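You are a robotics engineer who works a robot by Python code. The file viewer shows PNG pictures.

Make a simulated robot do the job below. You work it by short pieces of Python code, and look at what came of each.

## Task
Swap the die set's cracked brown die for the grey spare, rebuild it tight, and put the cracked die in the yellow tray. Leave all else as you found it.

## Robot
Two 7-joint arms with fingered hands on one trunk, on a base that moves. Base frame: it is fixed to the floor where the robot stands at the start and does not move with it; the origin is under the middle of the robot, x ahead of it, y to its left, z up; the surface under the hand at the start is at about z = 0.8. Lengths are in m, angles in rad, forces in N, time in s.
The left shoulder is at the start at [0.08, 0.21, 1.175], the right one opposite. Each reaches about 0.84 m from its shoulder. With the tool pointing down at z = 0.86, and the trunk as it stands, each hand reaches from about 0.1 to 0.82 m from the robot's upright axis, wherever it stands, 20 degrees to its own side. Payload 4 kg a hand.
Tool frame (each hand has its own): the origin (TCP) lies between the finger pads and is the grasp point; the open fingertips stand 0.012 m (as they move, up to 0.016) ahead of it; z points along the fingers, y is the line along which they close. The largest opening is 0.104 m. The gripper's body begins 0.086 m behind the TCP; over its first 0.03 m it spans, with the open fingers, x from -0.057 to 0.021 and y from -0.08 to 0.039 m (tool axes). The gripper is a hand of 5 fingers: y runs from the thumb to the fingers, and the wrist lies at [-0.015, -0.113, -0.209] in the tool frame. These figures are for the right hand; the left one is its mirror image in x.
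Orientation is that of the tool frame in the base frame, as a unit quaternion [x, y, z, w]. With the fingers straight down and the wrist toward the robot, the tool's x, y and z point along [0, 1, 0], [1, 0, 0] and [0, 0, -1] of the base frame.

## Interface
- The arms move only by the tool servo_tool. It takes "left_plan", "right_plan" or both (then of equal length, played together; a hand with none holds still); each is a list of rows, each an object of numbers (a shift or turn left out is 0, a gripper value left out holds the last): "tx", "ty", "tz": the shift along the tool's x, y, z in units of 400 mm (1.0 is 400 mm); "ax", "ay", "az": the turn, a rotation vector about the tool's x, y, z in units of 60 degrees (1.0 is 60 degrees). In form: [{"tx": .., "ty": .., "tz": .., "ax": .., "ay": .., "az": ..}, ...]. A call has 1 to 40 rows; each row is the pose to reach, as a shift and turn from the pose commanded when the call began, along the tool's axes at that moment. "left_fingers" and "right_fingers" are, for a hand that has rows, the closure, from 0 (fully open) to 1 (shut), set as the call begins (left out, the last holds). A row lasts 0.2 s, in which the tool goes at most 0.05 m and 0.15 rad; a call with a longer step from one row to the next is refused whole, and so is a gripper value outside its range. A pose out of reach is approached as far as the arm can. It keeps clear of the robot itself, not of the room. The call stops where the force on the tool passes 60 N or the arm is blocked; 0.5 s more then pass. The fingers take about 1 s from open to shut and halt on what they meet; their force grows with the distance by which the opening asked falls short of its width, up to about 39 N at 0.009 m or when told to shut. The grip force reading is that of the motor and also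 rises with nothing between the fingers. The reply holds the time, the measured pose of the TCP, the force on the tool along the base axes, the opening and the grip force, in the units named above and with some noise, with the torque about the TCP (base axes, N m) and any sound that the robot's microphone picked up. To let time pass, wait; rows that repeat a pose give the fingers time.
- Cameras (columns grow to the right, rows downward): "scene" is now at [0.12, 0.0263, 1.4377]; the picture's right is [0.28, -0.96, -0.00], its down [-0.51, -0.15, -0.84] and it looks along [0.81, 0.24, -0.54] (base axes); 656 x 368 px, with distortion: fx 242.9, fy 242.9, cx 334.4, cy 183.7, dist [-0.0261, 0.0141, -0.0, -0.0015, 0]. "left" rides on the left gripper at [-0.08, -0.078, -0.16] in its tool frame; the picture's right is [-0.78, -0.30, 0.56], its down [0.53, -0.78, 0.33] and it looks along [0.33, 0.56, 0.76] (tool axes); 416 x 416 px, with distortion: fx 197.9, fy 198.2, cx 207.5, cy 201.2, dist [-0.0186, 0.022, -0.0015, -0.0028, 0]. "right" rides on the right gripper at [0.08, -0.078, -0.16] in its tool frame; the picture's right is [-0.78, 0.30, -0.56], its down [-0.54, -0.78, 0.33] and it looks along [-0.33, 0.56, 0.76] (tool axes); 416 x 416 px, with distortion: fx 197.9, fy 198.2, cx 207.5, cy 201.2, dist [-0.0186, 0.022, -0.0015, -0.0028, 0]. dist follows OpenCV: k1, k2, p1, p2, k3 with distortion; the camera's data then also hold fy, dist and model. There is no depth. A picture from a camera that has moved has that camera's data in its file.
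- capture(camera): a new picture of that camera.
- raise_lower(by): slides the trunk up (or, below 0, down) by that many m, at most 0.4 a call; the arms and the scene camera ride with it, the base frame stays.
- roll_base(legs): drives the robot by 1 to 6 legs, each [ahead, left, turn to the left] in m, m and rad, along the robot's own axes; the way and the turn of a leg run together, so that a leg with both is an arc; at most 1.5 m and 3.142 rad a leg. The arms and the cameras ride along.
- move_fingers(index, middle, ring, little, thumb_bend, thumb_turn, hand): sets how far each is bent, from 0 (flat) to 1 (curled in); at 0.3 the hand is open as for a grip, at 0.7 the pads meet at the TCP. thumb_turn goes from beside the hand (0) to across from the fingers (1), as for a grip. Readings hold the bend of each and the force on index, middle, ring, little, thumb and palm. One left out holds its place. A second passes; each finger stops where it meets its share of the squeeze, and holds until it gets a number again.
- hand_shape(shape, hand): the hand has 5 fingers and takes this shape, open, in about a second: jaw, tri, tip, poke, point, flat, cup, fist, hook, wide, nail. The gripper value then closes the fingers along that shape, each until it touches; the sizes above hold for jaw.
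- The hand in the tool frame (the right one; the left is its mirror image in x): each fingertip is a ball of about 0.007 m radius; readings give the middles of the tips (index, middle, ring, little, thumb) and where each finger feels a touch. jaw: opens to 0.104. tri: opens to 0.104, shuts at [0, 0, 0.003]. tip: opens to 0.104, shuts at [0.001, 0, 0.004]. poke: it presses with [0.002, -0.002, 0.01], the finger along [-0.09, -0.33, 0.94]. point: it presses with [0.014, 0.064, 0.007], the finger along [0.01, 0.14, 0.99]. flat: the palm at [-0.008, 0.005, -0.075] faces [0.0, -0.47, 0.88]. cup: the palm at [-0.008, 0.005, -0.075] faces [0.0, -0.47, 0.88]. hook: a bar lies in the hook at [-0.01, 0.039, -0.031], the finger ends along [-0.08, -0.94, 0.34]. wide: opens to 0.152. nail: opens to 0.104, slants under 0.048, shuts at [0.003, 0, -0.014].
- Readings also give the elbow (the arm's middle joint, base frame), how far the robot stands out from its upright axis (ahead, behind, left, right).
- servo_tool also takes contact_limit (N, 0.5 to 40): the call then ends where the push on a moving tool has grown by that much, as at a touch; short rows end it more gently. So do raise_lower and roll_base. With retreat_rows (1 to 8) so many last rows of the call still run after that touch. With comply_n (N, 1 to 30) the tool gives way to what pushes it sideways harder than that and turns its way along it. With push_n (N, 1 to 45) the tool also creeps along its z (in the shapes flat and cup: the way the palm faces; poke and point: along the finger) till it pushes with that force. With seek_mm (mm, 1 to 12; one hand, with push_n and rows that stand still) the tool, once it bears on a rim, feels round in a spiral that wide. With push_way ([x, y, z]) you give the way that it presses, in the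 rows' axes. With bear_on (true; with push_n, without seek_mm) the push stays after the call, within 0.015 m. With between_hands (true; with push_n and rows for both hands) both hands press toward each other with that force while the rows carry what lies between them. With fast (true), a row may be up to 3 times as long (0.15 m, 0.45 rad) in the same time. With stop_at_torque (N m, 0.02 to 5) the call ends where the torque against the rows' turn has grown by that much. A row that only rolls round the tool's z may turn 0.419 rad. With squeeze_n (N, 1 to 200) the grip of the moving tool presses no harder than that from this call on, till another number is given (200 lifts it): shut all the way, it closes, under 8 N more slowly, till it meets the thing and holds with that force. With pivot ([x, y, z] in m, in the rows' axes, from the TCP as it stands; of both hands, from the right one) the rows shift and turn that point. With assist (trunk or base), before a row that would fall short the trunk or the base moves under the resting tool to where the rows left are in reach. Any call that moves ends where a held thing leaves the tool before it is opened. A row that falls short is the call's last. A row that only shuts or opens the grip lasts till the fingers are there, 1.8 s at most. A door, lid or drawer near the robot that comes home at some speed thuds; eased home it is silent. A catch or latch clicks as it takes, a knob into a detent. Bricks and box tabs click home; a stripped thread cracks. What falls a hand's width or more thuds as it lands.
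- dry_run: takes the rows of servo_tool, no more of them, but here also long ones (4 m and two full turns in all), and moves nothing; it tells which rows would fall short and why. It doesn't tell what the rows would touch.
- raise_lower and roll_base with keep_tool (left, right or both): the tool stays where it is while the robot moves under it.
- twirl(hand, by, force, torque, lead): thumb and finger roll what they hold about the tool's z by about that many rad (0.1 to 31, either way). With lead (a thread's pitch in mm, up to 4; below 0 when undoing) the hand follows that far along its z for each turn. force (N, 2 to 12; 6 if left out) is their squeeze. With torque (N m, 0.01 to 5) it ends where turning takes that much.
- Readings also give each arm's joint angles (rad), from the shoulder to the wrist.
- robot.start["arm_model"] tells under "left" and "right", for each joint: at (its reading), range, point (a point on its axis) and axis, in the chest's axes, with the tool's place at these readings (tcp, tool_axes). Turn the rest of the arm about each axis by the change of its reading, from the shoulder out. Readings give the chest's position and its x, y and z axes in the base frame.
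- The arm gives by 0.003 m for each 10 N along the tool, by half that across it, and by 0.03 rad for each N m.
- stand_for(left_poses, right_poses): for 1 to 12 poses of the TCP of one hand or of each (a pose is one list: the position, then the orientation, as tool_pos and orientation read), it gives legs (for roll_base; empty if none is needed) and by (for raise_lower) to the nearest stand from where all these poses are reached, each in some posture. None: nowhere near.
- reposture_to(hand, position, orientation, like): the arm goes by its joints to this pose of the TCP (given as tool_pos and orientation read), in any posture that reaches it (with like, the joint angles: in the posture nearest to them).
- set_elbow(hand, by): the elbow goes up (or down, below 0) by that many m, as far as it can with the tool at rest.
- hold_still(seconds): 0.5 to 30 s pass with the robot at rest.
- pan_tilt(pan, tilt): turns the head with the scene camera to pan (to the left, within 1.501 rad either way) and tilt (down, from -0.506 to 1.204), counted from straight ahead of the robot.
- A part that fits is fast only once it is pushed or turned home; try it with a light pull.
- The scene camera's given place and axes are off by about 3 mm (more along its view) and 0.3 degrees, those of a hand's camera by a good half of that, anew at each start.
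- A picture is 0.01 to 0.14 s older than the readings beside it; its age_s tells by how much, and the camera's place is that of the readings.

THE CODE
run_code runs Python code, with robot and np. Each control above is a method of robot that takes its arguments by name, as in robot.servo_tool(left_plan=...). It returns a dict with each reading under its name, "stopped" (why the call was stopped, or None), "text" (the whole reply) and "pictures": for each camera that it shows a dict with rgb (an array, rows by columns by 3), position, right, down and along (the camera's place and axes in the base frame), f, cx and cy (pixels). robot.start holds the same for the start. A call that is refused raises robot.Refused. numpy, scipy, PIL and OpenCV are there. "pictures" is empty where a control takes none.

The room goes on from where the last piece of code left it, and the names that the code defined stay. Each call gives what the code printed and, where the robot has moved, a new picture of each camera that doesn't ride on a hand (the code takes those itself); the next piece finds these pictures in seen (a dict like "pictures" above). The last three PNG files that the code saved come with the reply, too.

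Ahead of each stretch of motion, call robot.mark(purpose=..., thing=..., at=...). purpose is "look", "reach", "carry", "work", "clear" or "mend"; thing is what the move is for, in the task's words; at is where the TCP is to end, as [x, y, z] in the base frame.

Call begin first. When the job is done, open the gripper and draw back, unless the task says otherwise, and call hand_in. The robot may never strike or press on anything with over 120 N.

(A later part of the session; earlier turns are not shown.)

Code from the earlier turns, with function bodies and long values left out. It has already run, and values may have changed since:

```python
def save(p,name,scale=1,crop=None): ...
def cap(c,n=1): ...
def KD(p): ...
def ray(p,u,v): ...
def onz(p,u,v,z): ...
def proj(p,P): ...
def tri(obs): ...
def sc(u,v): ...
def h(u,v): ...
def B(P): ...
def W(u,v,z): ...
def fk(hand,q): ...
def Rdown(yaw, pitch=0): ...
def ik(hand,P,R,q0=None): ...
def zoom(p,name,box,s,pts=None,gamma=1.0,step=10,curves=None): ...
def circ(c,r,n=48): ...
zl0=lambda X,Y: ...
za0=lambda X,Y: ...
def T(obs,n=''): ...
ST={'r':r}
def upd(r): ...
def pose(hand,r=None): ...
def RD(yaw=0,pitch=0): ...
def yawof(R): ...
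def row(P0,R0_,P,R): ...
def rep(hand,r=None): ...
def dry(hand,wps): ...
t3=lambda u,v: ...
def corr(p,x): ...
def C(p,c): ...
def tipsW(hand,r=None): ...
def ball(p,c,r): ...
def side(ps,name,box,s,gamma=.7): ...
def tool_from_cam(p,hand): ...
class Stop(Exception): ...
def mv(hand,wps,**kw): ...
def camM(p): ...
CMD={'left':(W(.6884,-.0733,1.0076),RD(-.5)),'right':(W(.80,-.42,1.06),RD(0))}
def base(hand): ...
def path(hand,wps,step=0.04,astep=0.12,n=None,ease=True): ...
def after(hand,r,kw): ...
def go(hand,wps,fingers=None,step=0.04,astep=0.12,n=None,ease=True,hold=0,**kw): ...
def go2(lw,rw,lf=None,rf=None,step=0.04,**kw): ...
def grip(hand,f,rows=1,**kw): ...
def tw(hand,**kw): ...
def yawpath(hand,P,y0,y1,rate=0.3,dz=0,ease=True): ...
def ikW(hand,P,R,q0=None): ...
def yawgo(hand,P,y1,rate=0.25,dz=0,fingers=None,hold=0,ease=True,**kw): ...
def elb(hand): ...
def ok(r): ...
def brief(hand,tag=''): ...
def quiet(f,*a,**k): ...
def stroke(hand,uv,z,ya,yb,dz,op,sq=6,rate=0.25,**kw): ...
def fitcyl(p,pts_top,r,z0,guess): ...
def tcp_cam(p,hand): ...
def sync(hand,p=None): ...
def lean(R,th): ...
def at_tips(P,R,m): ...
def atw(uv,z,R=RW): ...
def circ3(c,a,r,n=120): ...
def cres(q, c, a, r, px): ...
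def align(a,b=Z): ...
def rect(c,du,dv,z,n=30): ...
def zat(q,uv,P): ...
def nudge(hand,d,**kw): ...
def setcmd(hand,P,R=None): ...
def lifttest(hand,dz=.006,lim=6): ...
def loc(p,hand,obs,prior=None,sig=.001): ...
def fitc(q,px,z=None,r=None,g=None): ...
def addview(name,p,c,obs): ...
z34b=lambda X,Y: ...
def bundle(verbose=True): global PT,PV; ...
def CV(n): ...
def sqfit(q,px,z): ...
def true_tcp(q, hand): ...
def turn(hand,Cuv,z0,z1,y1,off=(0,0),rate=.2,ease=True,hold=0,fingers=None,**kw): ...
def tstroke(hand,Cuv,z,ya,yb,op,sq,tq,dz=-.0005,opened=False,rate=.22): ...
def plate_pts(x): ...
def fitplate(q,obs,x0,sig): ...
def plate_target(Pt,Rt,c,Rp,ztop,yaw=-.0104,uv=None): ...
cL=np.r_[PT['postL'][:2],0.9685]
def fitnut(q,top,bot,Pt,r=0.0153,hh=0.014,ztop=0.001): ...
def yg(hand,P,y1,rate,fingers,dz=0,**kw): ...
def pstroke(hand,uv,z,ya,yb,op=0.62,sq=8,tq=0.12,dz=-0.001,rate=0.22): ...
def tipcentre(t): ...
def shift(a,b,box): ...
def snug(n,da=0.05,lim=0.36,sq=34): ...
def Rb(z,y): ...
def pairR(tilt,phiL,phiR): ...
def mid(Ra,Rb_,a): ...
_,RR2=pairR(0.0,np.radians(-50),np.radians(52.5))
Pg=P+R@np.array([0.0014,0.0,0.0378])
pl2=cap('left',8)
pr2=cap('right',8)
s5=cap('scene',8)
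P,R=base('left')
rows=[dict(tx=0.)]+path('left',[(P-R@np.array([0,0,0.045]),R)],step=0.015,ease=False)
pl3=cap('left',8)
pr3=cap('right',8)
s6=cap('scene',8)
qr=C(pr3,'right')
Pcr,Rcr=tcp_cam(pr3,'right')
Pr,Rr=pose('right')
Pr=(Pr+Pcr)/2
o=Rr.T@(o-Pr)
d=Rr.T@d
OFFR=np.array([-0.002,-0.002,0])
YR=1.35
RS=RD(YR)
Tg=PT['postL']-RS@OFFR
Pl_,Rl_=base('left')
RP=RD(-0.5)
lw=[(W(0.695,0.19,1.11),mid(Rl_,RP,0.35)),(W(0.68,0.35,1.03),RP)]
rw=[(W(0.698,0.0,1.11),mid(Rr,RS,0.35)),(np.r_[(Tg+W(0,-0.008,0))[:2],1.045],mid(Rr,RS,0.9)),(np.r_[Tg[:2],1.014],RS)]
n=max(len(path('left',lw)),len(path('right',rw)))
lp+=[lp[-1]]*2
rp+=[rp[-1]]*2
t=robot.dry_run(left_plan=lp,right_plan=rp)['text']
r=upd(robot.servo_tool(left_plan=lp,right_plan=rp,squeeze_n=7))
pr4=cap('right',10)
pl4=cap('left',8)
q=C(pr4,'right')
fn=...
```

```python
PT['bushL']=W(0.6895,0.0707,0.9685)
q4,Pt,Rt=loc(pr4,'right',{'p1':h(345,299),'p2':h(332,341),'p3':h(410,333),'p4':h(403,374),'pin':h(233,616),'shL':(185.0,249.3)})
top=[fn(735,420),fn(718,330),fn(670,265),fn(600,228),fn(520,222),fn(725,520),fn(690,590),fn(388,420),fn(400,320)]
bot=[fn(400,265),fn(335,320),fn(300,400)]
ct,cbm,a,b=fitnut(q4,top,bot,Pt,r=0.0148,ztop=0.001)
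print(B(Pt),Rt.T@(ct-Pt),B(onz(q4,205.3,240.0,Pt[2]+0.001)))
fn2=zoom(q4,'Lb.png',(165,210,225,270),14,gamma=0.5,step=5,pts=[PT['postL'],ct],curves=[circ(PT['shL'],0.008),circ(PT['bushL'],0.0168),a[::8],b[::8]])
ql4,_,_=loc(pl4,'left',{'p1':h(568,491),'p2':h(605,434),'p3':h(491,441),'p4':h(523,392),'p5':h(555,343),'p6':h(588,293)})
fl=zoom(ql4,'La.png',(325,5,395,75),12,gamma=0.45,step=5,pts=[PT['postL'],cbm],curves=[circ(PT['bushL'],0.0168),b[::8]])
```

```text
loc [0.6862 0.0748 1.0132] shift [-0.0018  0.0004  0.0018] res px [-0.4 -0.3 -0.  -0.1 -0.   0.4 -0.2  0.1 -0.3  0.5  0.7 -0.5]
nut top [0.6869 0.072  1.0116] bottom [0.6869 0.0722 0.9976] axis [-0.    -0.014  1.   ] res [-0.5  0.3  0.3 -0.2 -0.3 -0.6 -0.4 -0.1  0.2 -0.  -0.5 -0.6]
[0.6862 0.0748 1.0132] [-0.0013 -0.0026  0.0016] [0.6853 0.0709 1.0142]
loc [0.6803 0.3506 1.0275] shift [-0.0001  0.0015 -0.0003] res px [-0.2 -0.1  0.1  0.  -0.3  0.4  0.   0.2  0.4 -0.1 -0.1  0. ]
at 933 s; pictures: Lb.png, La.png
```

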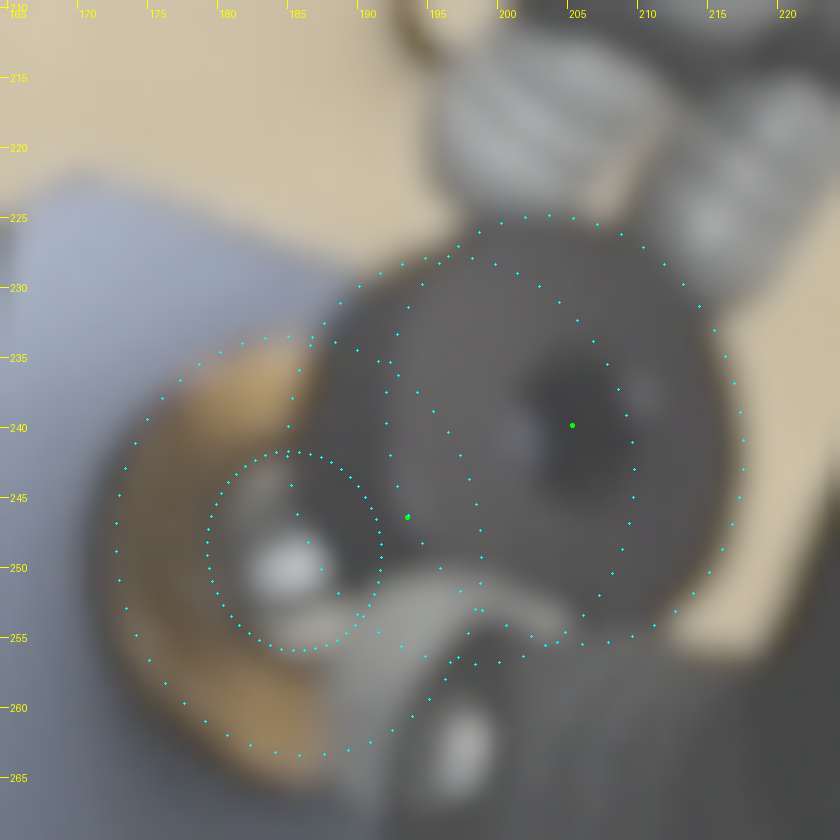

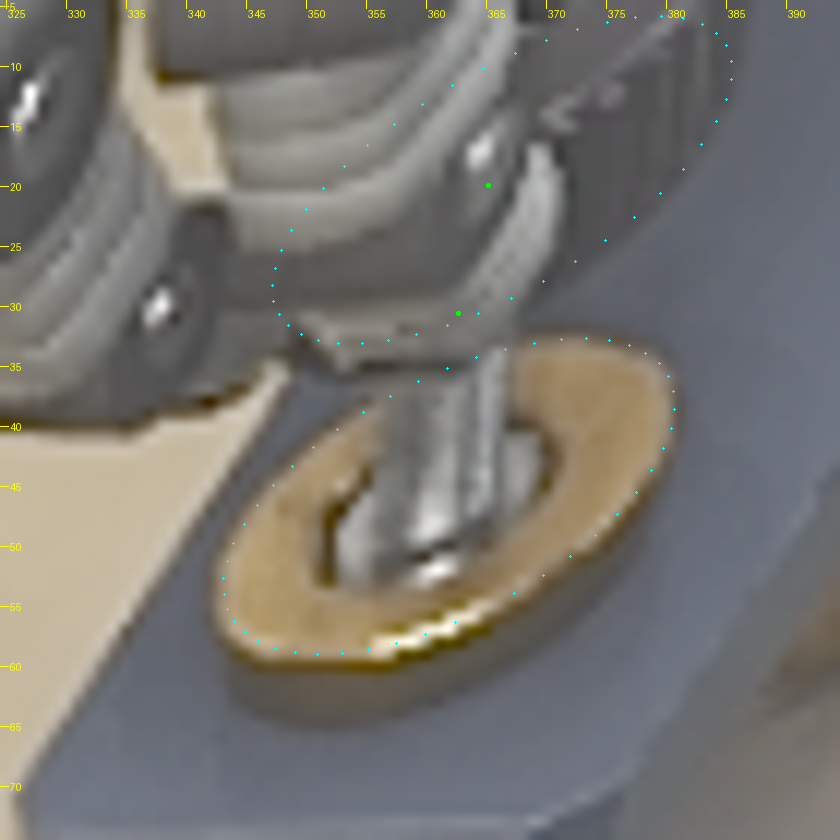

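```python
setcmd('right',Pt,pose('right')[1]);R=RD(1.35)
P1=Pt+W(0.0021,-0.0022,0)
ok(go('right',[(P1-[0,0,0.006],R),(P1-[0,0,0.017],R)],step=0.003,ease=False,contact_limit=4,squeeze_n=7,hold=2))
print(ST['r'].get('right_mean force'),ST['r']['right_fingertips'])
pr5=cap('right',8);pl5=cap('left',6)
side([pl4,pl5],'a.png',(325,5,395,75),9,gamma=.45)
side([pr4,pr5],'b.png',(165,210,225,270),10,gamma=.5)
```

```text
t=935.3 right B[0.6878 0.0718 0.9963] yaw 1.350 zax [-0.005  0.003 -1.   ] F[-0.1  0.8  0. ] M[ 0.01 -0.02  0.02] w 0.0191 g 4.5 ff [1.4, 3.5, 0.0, 0.1, 3.8, 0.0] stop=None
   > right joints allow a turn about the tool's z of: [3.665, -1.92]
[0.18, 0.04, 0.02] [[0.0093, 0.0126, 0.0027], [-0.0089, 0.0156, 0.0039], [-0.0248, -0.0043, -0.0645], [-0.0361, -0.0061, -0.069], [0.0009, -0.0205, 0.0042]]
at 935 s; pictures: scene, a.png, b.png
```

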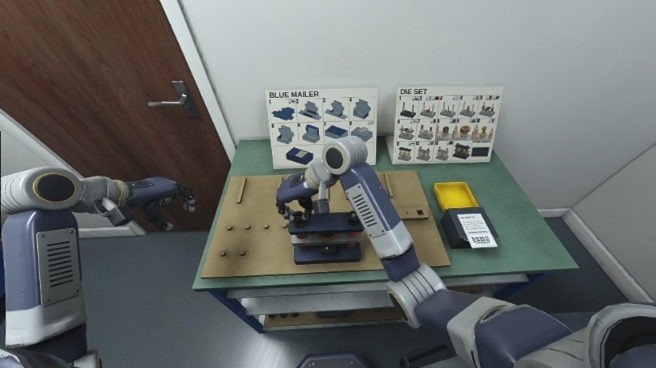

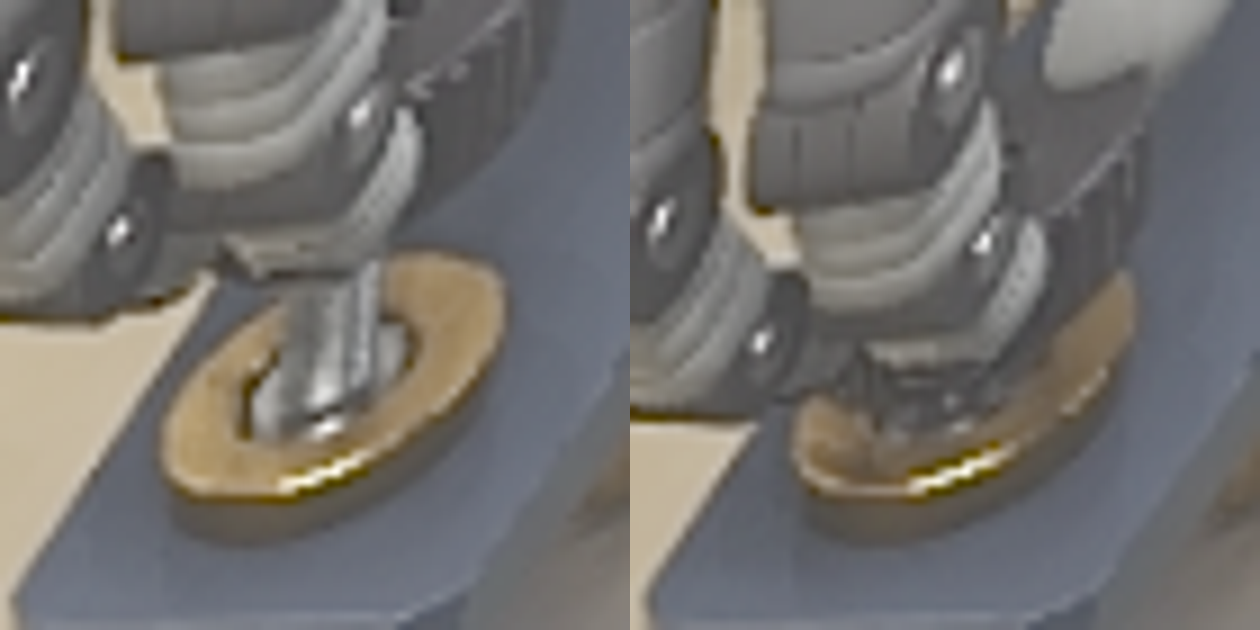

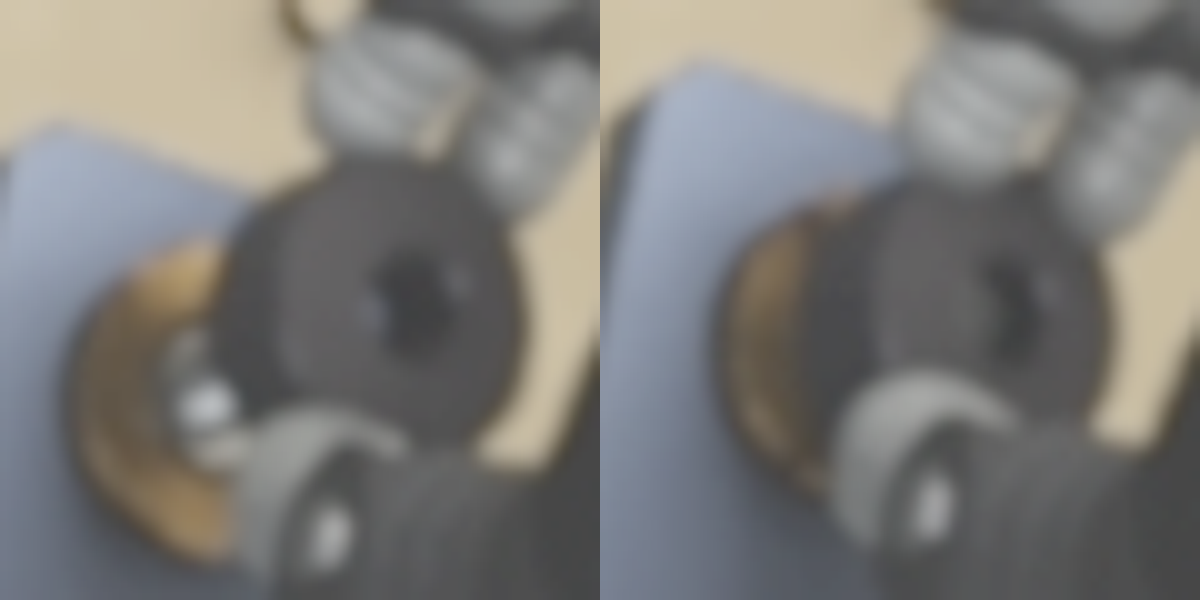

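```python
r=nudge('right',(0,0,-0.004),step=0.001,ease=False,hold=3,squeeze_n=7)
print(r.get('right_mean force'),r['right_fingertips'],tipcentre(r['right_fingertips']))
pr6=cap('right',8);pl6=cap('left',6)
qq=dict(ql4);qq['rgb']=pl6['rgb']
zoom(qq,'La.png',(335,10,390,70),14,gamma=0.4,step=5,curves=[circ(np.r_[cL[:2],0.989],0.015),circ(np.r_[cL[:2],0.975],0.015)])
side([pr5,pr6],'b.png',(165,210,225,270),10,gamma=.5)
```

```text
t=937.1 right B[0.6875 0.0715 0.9925] yaw 1.350 zax [-0.005  0.005 -1.   ] F[-1.4  0.1  2. ] M[0.04 0.01 0.03] w 0.0181 g 6.9 ff [3.3, 4.6, 0.0, 0.0, 6.1, 0.1] stop=None
   > right joints allow a turn about the tool's z of: [3.665, -1.92]
[-2.18, 0.36, 1.3] [[0.0093, 0.0119, 0.0042], [-0.0077, 0.0163, 0.0043], [-0.0257, -0.0037, -0.0656], [-0.0368, -0.0052, -0.0696], [0.0009, -0.0205, 0.0042]] (array([-0.0034, -0.0021]), np.float64(0.018895768296953056))
at 937 s; pictures: scene, La.png, b.png
```

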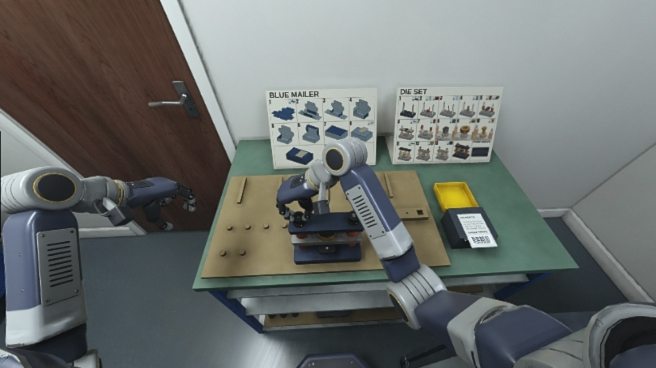

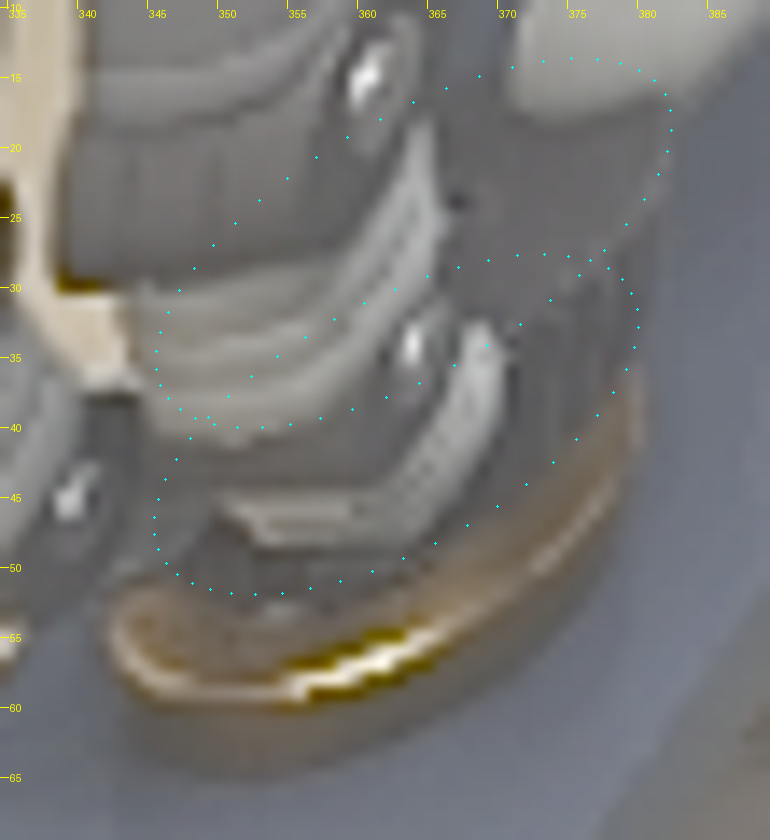

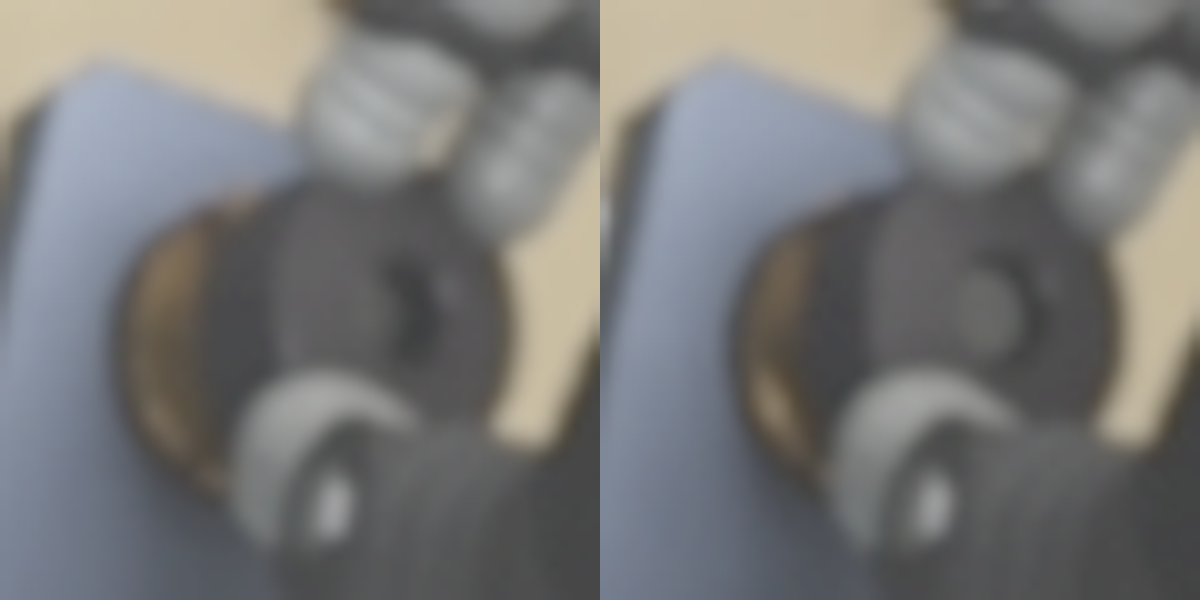

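```python
P,R=base('right');print(B(P))
AXL=np.array([0.6898,0.0700])
robot.mark(purpose="work",thing="left nut: screw on",at=W(*AXL,0.981).tolist())
r=turn('right',AXL,P[2]-0.001,P[2]-0.002,-0.25,off=(-0.003,-0.0022),rate=0.115,hold=2,squeeze_n=7,stop_at_torque=0.15);brief('right');elb('right')
print(r['right_fingertips'],r.get('right_mean force'))
ok(r)
ok(yg('right',W(*AXL,0.9858),1.5,0.25,0.6,squeeze_n=7));brief('right')
pr7=cap('right',8);pl7=cap('left',6)
qq=dict(ql4);qq['rgb']=pl7['rgb']
zoom(qq,'La.png',(335,10,390,70),14,gamma=0.4,step=5,curves=[circ(np.r_[cL[:2],0.9887],0.015),circ(np.r_[cL[:2],0.9747],0.015)])
q=C(pr7,'right')
fn=zoom(q,'Lb.png',(170,210,230,270),12,gamma=0.5,step=5,pts=[PT['postL']],curves=[circ(np.r_[cL[:2],0.9887],0.015)])
```

```text
[0.6883 0.0726 0.9922]
 t=940.4 B[0.6934 0.0729 0.992 ] yaw -0.25 F[-0.8  1.5  3.1] M[-0.   -0.01  0.03] w 0.0173 ff [3.2, 4.3, 0.0, 0.0, 7.3, 0.1] el [ 0.44 -0.12  1.02] None []
elbow [ 0.4407 -0.1187  1.0205] [-0.634, 0.635, -0.271, 1.532, -0.424, -1.815, 0.944]
[[0.0073, 0.0124, 0.0045], [-0.0077, 0.0163, 0.0043], [-0.0257, -0.0037, -0.0656], [-0.0368, -0.0052, -0.0696], [0.0001, -0.0197, 0.004]] [-0.54, 2.09, 3.19]
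 t=943.4 B[0.6904 0.0698 0.9845] yaw 1.50 F[-0.2  0.1  0.5] M[-0.    0.03  0.  ] w 0.0405 ff [0.1, 0.0, 0.0, 0.0, 0.0, 0.1] el [ 0.48 -0.17  1.03] None []
at 943 s; pictures: scene, La.png, Lb.png
```

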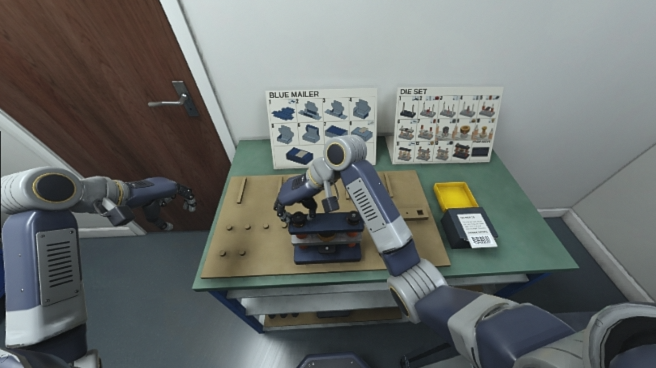

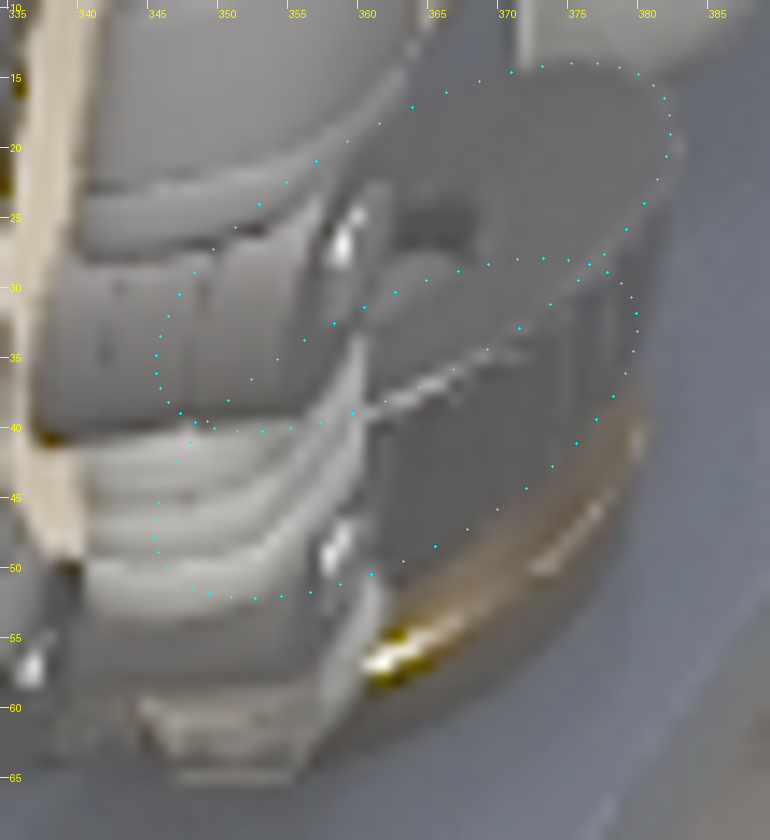

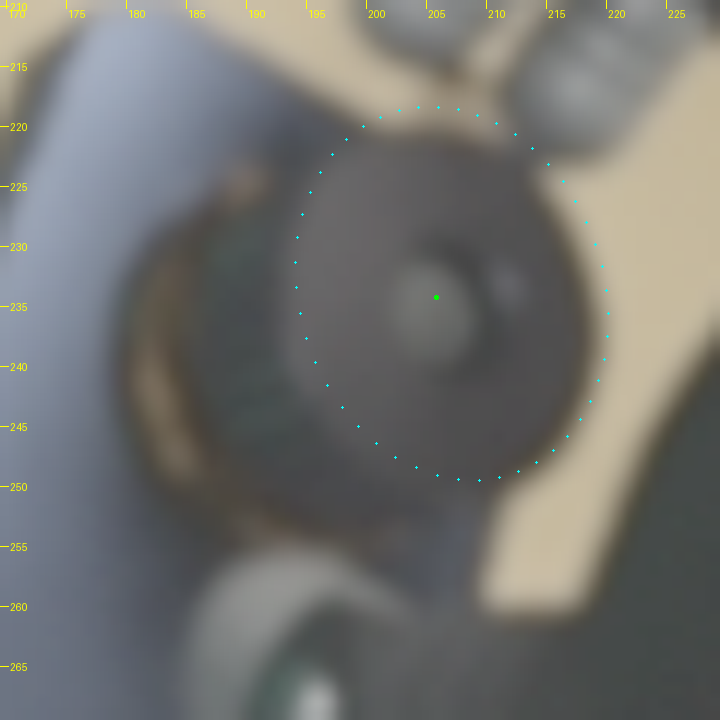

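```python
z=0.9862
r=yg('right',W(*AXL,z),-0.25,0.22,1.0,dz=-0.0005,squeeze_n=8,stop_at_torque=0.12);brief('right');ok(r)
print(r['right_fingertips'],tipcentre(r['right_fingertips']))
r=nudge('right',(0,0,0.0025),step=0.0015,ease=False,hold=2,squeeze_n=8);print(r.get('right_mean force'),r['right_fingertips'])
totL=3.35
```

```text
t=946.4 B[0.6905 0.0703 0.9841] yaw -0.25 F[ 0.1 -0.8  0.7] M[-0.02  0.01  0.02] w 0.0239 ff [3.5, 4.1, 0.0, 0.1, 7.5, 0.0] el [ 0.44 -0.12  1.02] None []
[[0.0089, 0.0183, 0.004], [-0.0088, 0.0187, 0.0043], [-0.0249, -0.0052, -0.0652], [-0.0367, -0.0057, -0.07], [-0.0004, -0.0215, 0.0027]] (array([-0.0004, -0.0005]), np.float64(0.020981844860867106))
t=947.5 right B[0.6905 0.0701 0.9849] yaw -0.248 zax [-0.003  0.001 -1.   ] F[-0.8  1.7 -4.7] M[0.01 0.01 0.05] w 0.0239 g 8.0 ff [3.8, 3.5, 0.0, 0.0, 6.9, 0.0] stop=None
   > right joints allow a turn about the tool's z of: [2.094, -4.014]
[0.68, 0.71, -3.98] [[0.0089, 0.0183, 0.004], [-0.0088, 0.0187, 0.0043], [-0.0249, -0.0052, -0.0652], [-0.0367, -0.0057, -0.07], [0.0011, -0.0214, 0.0028]]
at 948 s; pictures: scene
```

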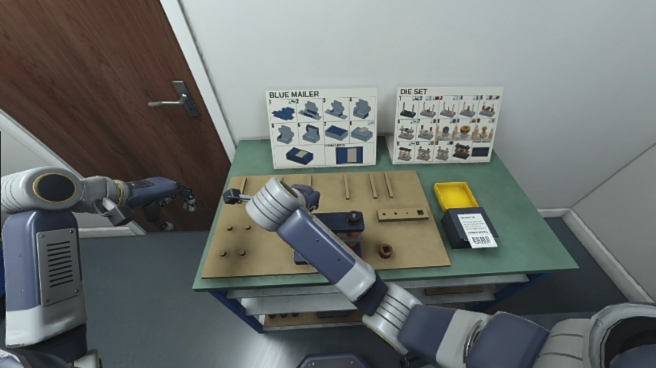

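```python
z=0.9860
for i in range(6):
    r=pstroke('right',AXL,z,1.7,-0.35,op=0.61,dz=-0.0005,tq=0.11,sq=8)
    if r['stopped'] or abs(r['right_moment'][2])>0.09:break
    totL+=2.05;z=max(z-0.00042,0.9815)
print(totL,z,ST['r']['right_fingertips'],tipcentre(ST['r']['right_fingertips']));elb('right')
pr8=cap('right',8);pl8=cap('left',6)
side([pl7,pl8],'a.png',(335,10,390,70),10,gamma=.45)
side([pr7,pr8],'b.png',(170,210,230,270),10,gamma=.5)
```

```text
open 0.04 t=954.3 B[0.6905 0.07   0.9842] yaw -0.35 F[ 0.4  1.9 -0.5] M[ 0.01 -0.    0.  ] w 0.0258 ff [2.8, 2.9, 0.1, 0.1, 4.5, 0.0] el [ 0.44 -0.11  1.02] None []
open 0.041 t=960.9 B[0.6911 0.0675 0.9852] yaw -0.35 F[-1.1  2.1  1.7] M[-0.03 -0.02  0.03] w 0.0258 ff [2.7, 2.8, 0.0, 0.0, 5.7, 0.0] el [ 0.44 -0.11  1.02] None []
open 0.0407 t=966.9 B[0.6891 0.0692 0.9852] yaw -0.35 F[0.2 1.1 1.9] M[ 0.03 -0.01  0.03] w 0.0245 ff [3.6, 2.1, 0.0, 0.0, 4.7, 0.0] el [ 0.44 -0.12  1.02] None []
open 0.0398 t=973.0 B[0.6904 0.069  0.9848] yaw -0.35 F[0.1 0.8 0. ] M[ 0.01 -0.04  0.05] w 0.0249 ff [5.4, 2.7, 0.0, 0.0, 7.1, 0.0] el [ 0.44 -0.12  1.02] None []
open 0.0404 t=979.5 B[0.6894 0.0676 0.9835] yaw -0.35 F[-0.2  1.3  2.9] M[0.   0.01 0.01] w 0.0245 ff [4.5, 3.0, 0.0, 0.0, 8.5, 0.0] el [ 0.44 -0.11  1.02] None []
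open 0.0405 t=985.7 B[0.6897 0.0686 0.9832] yaw -0.35 F[ 0.   3.7 -0.3] M[-0.01 -0.01  0.03] w 0.0238 ff [3.7, 3.4, 0.1, 0.0, 7.7, 0.0] el [ 0.44 -0.12  1.02] None []
15.650000000000002 0.9834800000000001 [[0.0089, 0.019, 0.0033], [-0.0095, 0.0189, 0.0038], [-0.0252, -0.0043, -0.0646], [-0.0367, -0.0048, -0.0702], [0.0, -0.02, 0.0037]] (array([-0.0002,  0.0006]), np.float64(0.020562140971667718))
elbow [ 0.4391 -0.1151  1.0229] [-0.639, 0.637, -0.29, 1.503, -0.449, -1.857, 1.052]
at 986 s; pictures: scene, a.png, b.png
```

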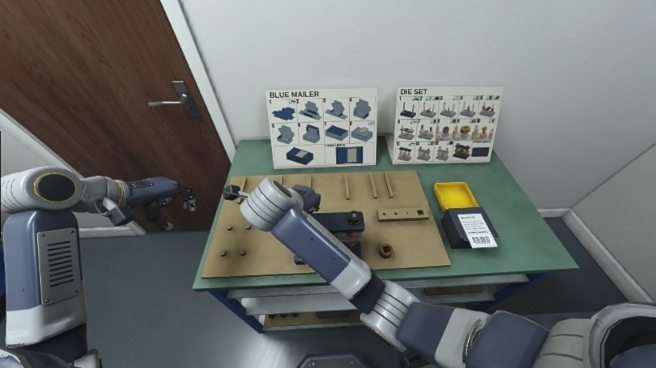

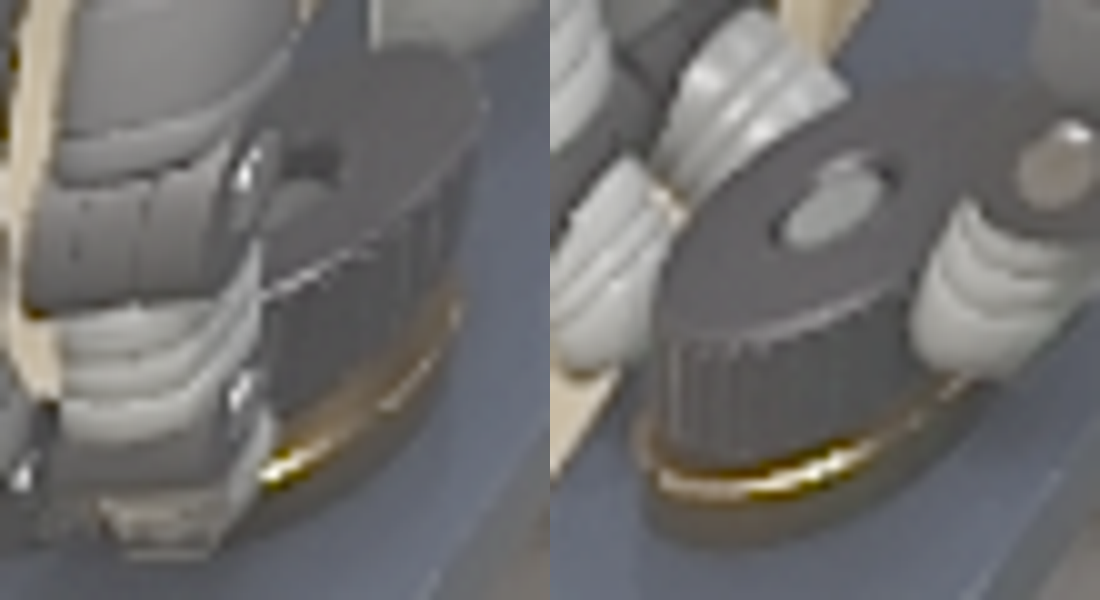

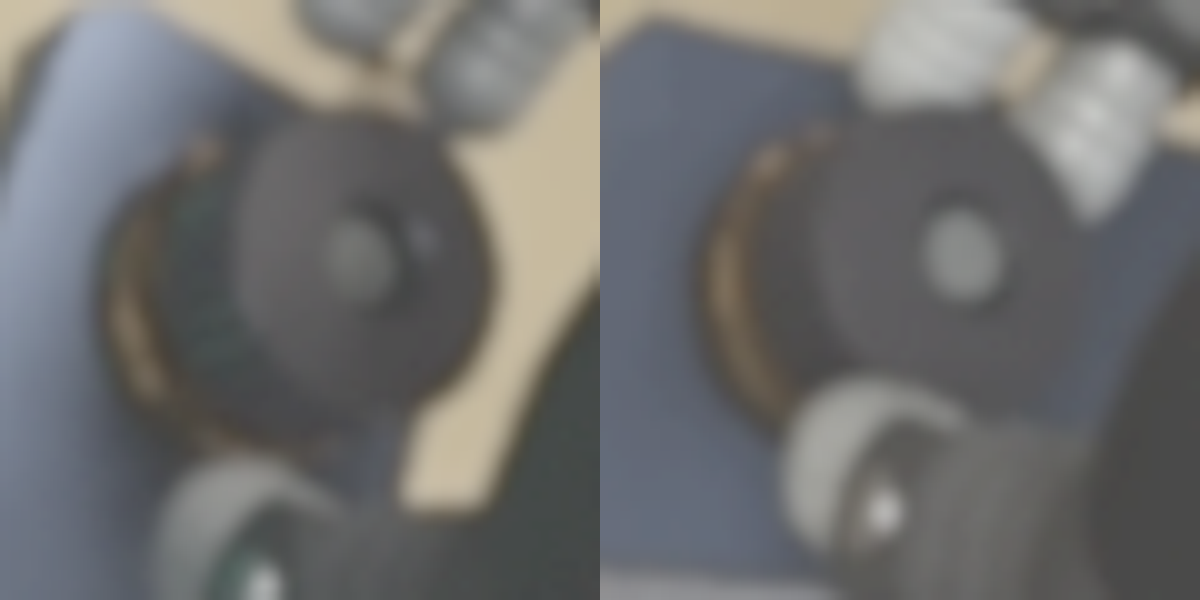

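```python
AXL=np.array([0.6897,0.0706]);z=0.9830
for i in range(7):
    r=pstroke('right',AXL,z,1.7,-0.35,op=0.61,dz=-0.0004,tq=0.11,sq=9)
    if r['stopped'] or abs(r['right_moment'][2])>0.09:break
    totL+=2.05;z=max(z-0.00045,0.9803)
print(totL,z,ST['r']['right_fingertips'],tipcentre(ST['r']['right_fingertips']));elb('right');rep('right')
pr9=cap('right',8);pl9=cap('left',6)
side([pl8,pl9],'a.png',(335,10,390,70),10,gamma=.45)
side([pr8,pr9],'b.png',(170,210,230,270),10,gamma=.5)
```

```text
open 0.04 t=992.3 B[0.6896 0.069  0.983 ] yaw -0.35 F[ 0.6 -0.2 -0.7] M[ 0.02 -0.05  0.07] w 0.0227 ff [3.9, 4.3, 0.0, 0.1, 7.5, 0.1] el [ 0.44 -0.12  1.02] None []
open 0.0392 t=998.4 B[0.6912 0.0682 0.9812] yaw -0.35 F[0.8 0.7 0. ] M[-0.02 -0.06  0.02] w 0.0238 ff [3.7, 3.2, 0.1, 0.1, 6.2, 0.1] el [ 0.44 -0.12  1.02] None []
open 0.0393 t=1004.5 B[0.6902 0.0684 0.9808] yaw -0.36 F[ 2.8  1.2 -0.2] M[0.01 0.02 0.02] w 0.0236 ff [6.6, 4.5, 0.0, 0.1, 7.6, 0.0] el [ 0.44 -0.11  1.02] None []
open 0.0418 t=1010.9 B[0.6907 0.0679 0.9809] yaw -0.35 F[ 2.  -1.3 -0.4] M[-0.06 -0.03  0.07] w 0.0237 ff [4.1, 5.4, 0.1, 0.0, 7.0, 0.0] el [ 0.44 -0.12  1.02] None []
open 0.0401 t=1017.0 B[0.6897 0.0679 0.9814] yaw -0.35 F[ 0.  -1.2  0.3] M[ 0.01 -0.03  0.03] w 0.0254 ff [5.3, 4.1, 0.0, 0.0, 7.7, 0.1] el [ 0.44 -0.12  1.02] None []
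open 0.0402 t=1022.5 B[0.6911 0.066  0.9798] yaw 0.61 F[ 1.9 -2.3  2. ] M[ 0.01 -0.01  0.03] w 0.0248 ff [5.8, 3.7, 0.1, 0.1, 8.6, 0.1] el [ 0.43 -0.17  1.  ] stopped in row 8 (right hand): the torque grew by the amount asked; the commanded pose is now the measured one []
25.900000000000006 0.9807500000000002 [[0.0084, 0.0194, 0.0044], [-0.0093, 0.0164, 0.0022], [-0.0252, -0.005, -0.0652], [-0.0368, -0.0063, -0.0701], [0.0012, -0.0197, 0.0027]] (array([0.0025, 0.0003]), np.float64(0.02001122562065327))
elbow [ 0.432  -0.173   1.0042] [-0.325, 0.513, -0.34, 1.691, 0.131, -1.524, 0.103]
t=1022.5 right B[0.6911 0.066  0.9798] yaw 0.612 zax [-0.003  0.007 -1.   ] F[ 1.9 -2.3  2. ] M[ 0.01 -0.01  0.03] w 0.0248 g 8.8 ff [5.8, 3.7, 0.1, 0.1, 8.6, 0.1] stop=stopped in row 8 (right hand): the torque grew by the amount asked; the commanded pose is now the measured one
   > right joints allow a turn about the tool's z of: [2.967, -3.142]
   > stopped in row 8 (right hand): the torque grew by the amount asked; the commanded pose is now the measured one
at 1023 s; pictures: scene, a.png, b.png
```

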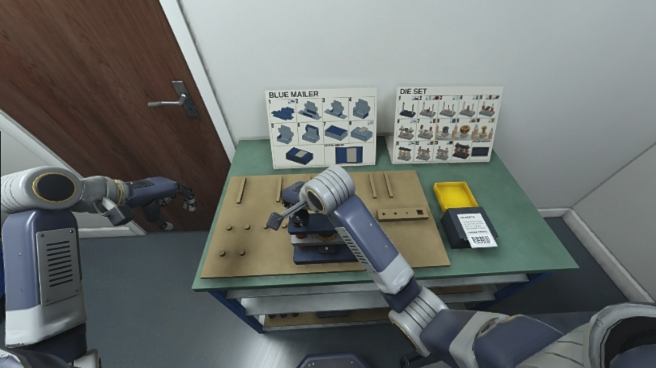

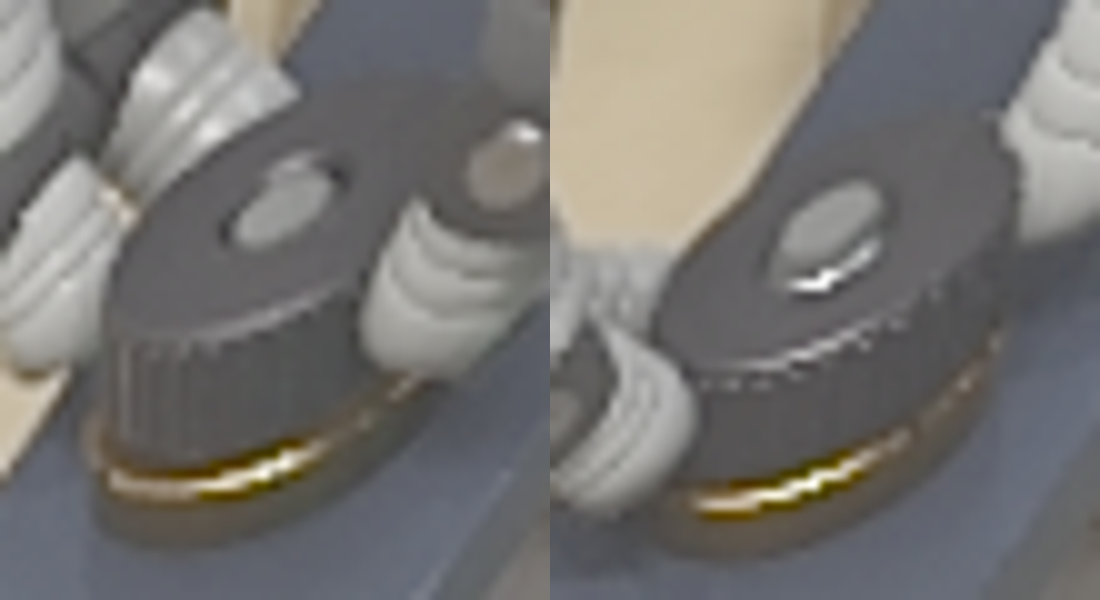

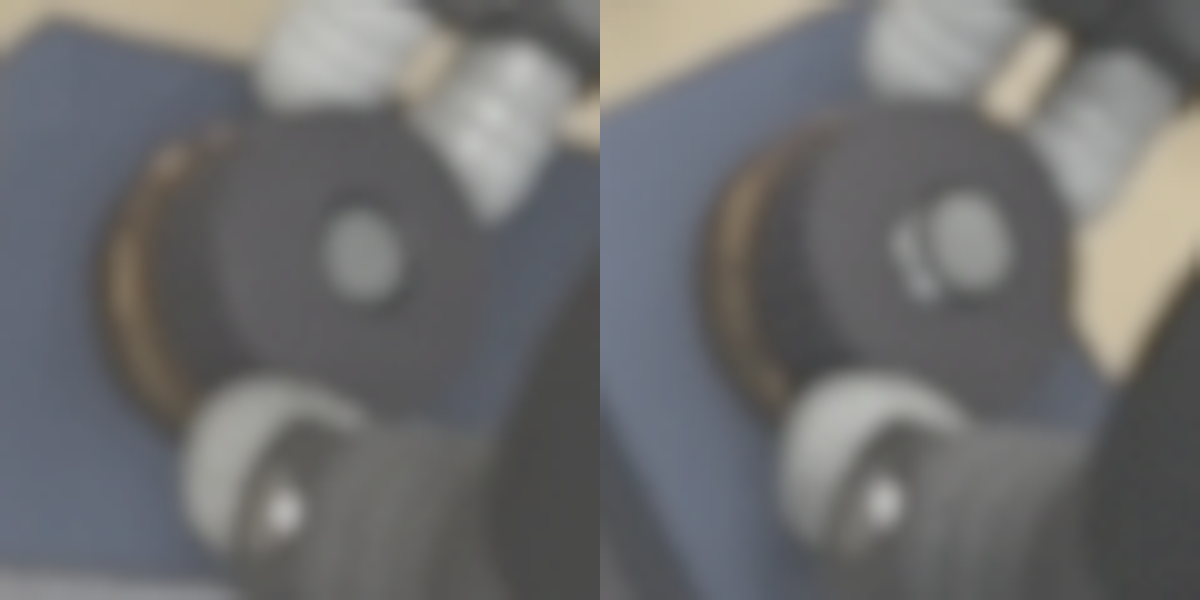

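```python
robot.mark(purpose="work",thing="left nut: tighten",at=W(*AXL,0.980).tolist())
CMD['right']=None
ok(quiet(grip,'right',1.0,rows=2,squeeze_n=24));brief('right');print(ST['r']['right_fingertips'],tipcentre(ST['r']['right_fingertips']))
def snugR(n,da,lim,sq=24,pv=(0.002,0,0)):
    for k in range(n):
        rows=[dict(az=(da/2*(i+1))/np.radians(60)) for i in range(2)];rows+=[rows[-1]]
        r=upd(robot.servo_tool(right_plan=rows,squeeze_n=sq,pivot=list(pv)));CMD['right']=None;brief('right');print(r['right_fingertips'][0],r['right_fingertips'][1],r['right_fingertips'][4])
        if r['stopped'] or abs(r['right_moment'][2])>lim or abs(r['right_fingertips'][4][0])>0.005:break
snugR(5,0.08,0.215)
pr10=cap('right',8);pl10=cap('left',6)
side([pl9,pl10],'a.png',(335,10,390,70),10,gamma=.45)
side([pr9,pr10],'b.png',(170,210,230,270),10,gamma=.5)
```

```text
t=1023.2 B[0.6909 0.0662 0.9799] yaw 0.61 F[ 2.5 -3.9  1.2] M[ 0.02  0.01 -0.05] w 0.021 ff [12.4, 9.9, 0.0, 0.1, 22.2, 0.1] el [ 0.43 -0.17  1.  ] None []
[[0.0092, 0.0174, 0.0043], [-0.0093, 0.0164, 0.0022], [-0.0255, -0.0041, -0.0658], [-0.0368, -0.0063, -0.0701], [0.0002, -0.0211, 0.0032]] (array([ 0.0009, -0.001 ]), np.float64(0.020147358566007058))
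 t=1023.9 B[0.6908 0.0665 0.98  ] yaw 0.53 F[ 0.9 -2.2  1.1] M[0.   0.02 0.05] w 0.0202 ff [12.3, 10.3, 0.0, 0.1, 22.5, 0.1] el [ 0.43 -0.17  1.  ] None []
[0.0105, 0.0184, 0.0046] [-0.0093, 0.0164, 0.0022] [-0.0014, -0.0205, 0.0023]
 t=1024.7 B[0.6907 0.0685 0.9799] yaw 0.45 F[ 0.1 -2.1  2. ] M[ 0.02 -0.    0.14] w 0.0196 ff [12.6, 10.5, 0.1, 0.0, 23.7, 0.1] el [ 0.43 -0.17  1.  ] None []
[0.0098, 0.0171, 0.0038] [-0.0093, 0.0164, 0.0022] [-0.0032, -0.0199, 0.0034]
 t=1025.8 B[0.6903 0.0684 0.9801] yaw 0.37 F[ 1.8 -0.2 -0.8] M[ 0.04 -0.03  0.2 ] w 0.0196 ff [15.0, 10.8, 0.0, 0.0, 23.7, 0.0] el [ 0.43 -0.16  1.  ] None []
[0.0095, 0.0174, 0.0033] [-0.0087, 0.0176, 0.0045] [-0.0032, -0.0191, 0.0021]
 t=1026.8 B[0.6904 0.0683 0.9801] yaw 0.29 F[ 0.3 -2.5 -0.2] M[ 0.03 -0.02  0.24] w 0.0197 ff [17.4, 9.7, 0.0, 0.1, 24.7, 0.0] el [ 0.43 -0.16  1.01] None []
[0.0093, 0.0175, 0.0037] [-0.0091, 0.0172, 0.0041] [-0.0017, -0.0198, 0.0026]
at 1027 s; pictures: scene, a.png, b.png
```

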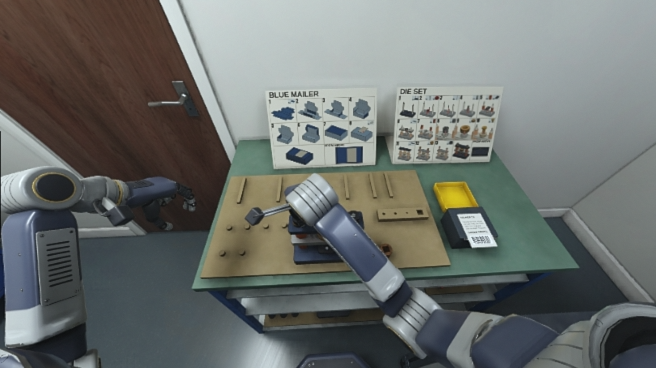

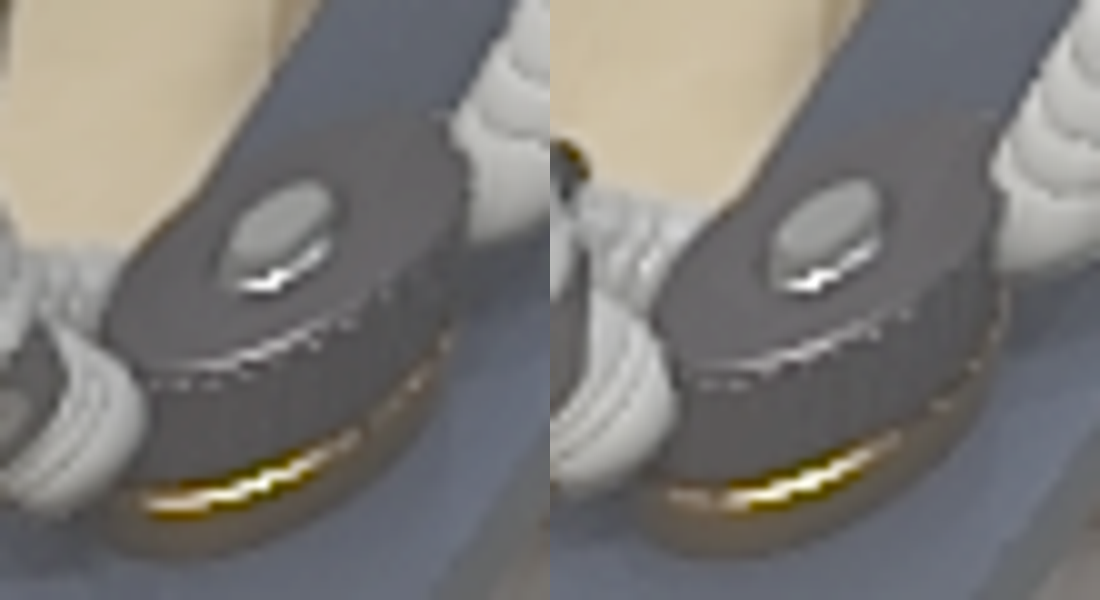

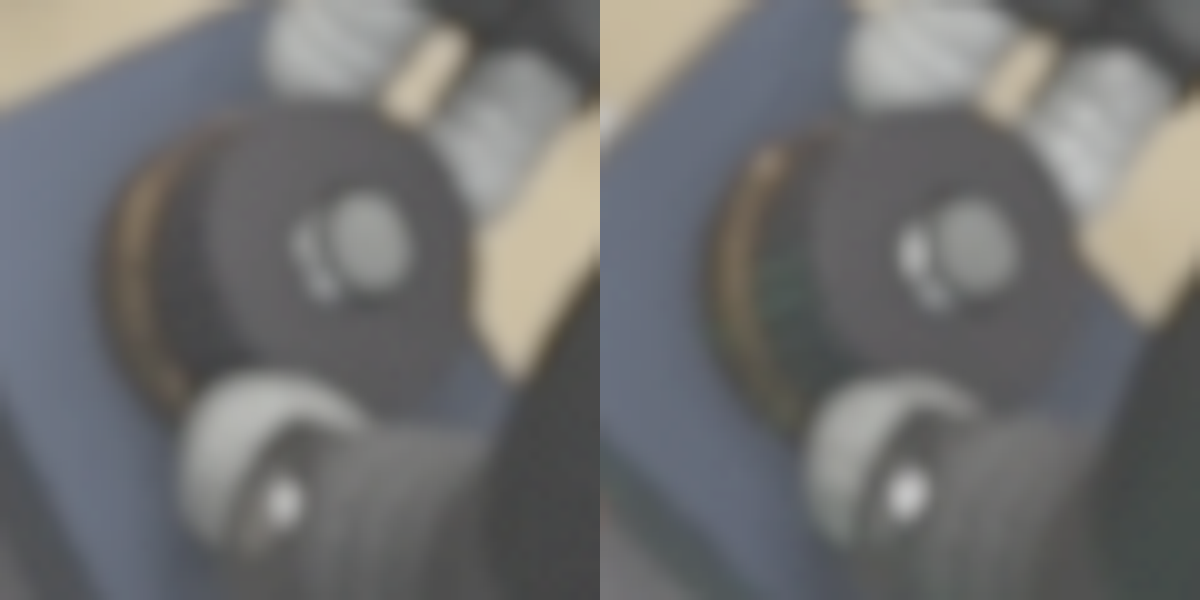

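```python
snugR(2,0.05,0.27,sq=28,pv=(0.001,0,0))
rep('right')
pr11=cap('right',8);pl11=cap('left',6)
side([pl10,pl11],'a.png',(335,10,390,70),10,gamma=.45)
```

```text
t=1027.8 B[0.6907 0.0665 0.9791] yaw 0.24 F[ 2.8 -4.1  1.6] M[ 0.02 -0.01  0.18] w 0.0191 ff [18.3, 9.4, 0.0, 0.0, 26.3, 0.0] el [ 0.43 -0.16  1.  ] None []
[0.0108, 0.0182, 0.0039] [-0.0103, 0.0167, 0.0035] [0.0, -0.019, 0.0027]
 t=1028.6 B[0.6906 0.0667 0.9792] yaw 0.19 F[ 1.9 -4.3 -1.2] M[ 0.02 -0.06  0.23] w 0.0186 ff [18.0, 10.3, 0.0, 0.0, 26.8, 0.0] el [ 0.43 -0.16  1.01] None []
[0.011, 0.0174, 0.0039] [-0.0103, 0.0167, 0.0035] [-0.0011, -0.0192, 0.0029]
t=1028.6 right B[0.6906 0.0667 0.9792] yaw 0.192 zax [-0.003  0.006 -1.   ] F[ 1.9 -4.3 -1.2] M[ 0.02 -0.06  0.23] w 0.0186 g 28.0 ff [18.0, 10.3, 0.0, 0.0, 26.8, 0.0] stop=None
   > right joints allow a turn about the tool's z of: [2.618, -3.491]
at 1029 s; pictures: scene, a.png
```

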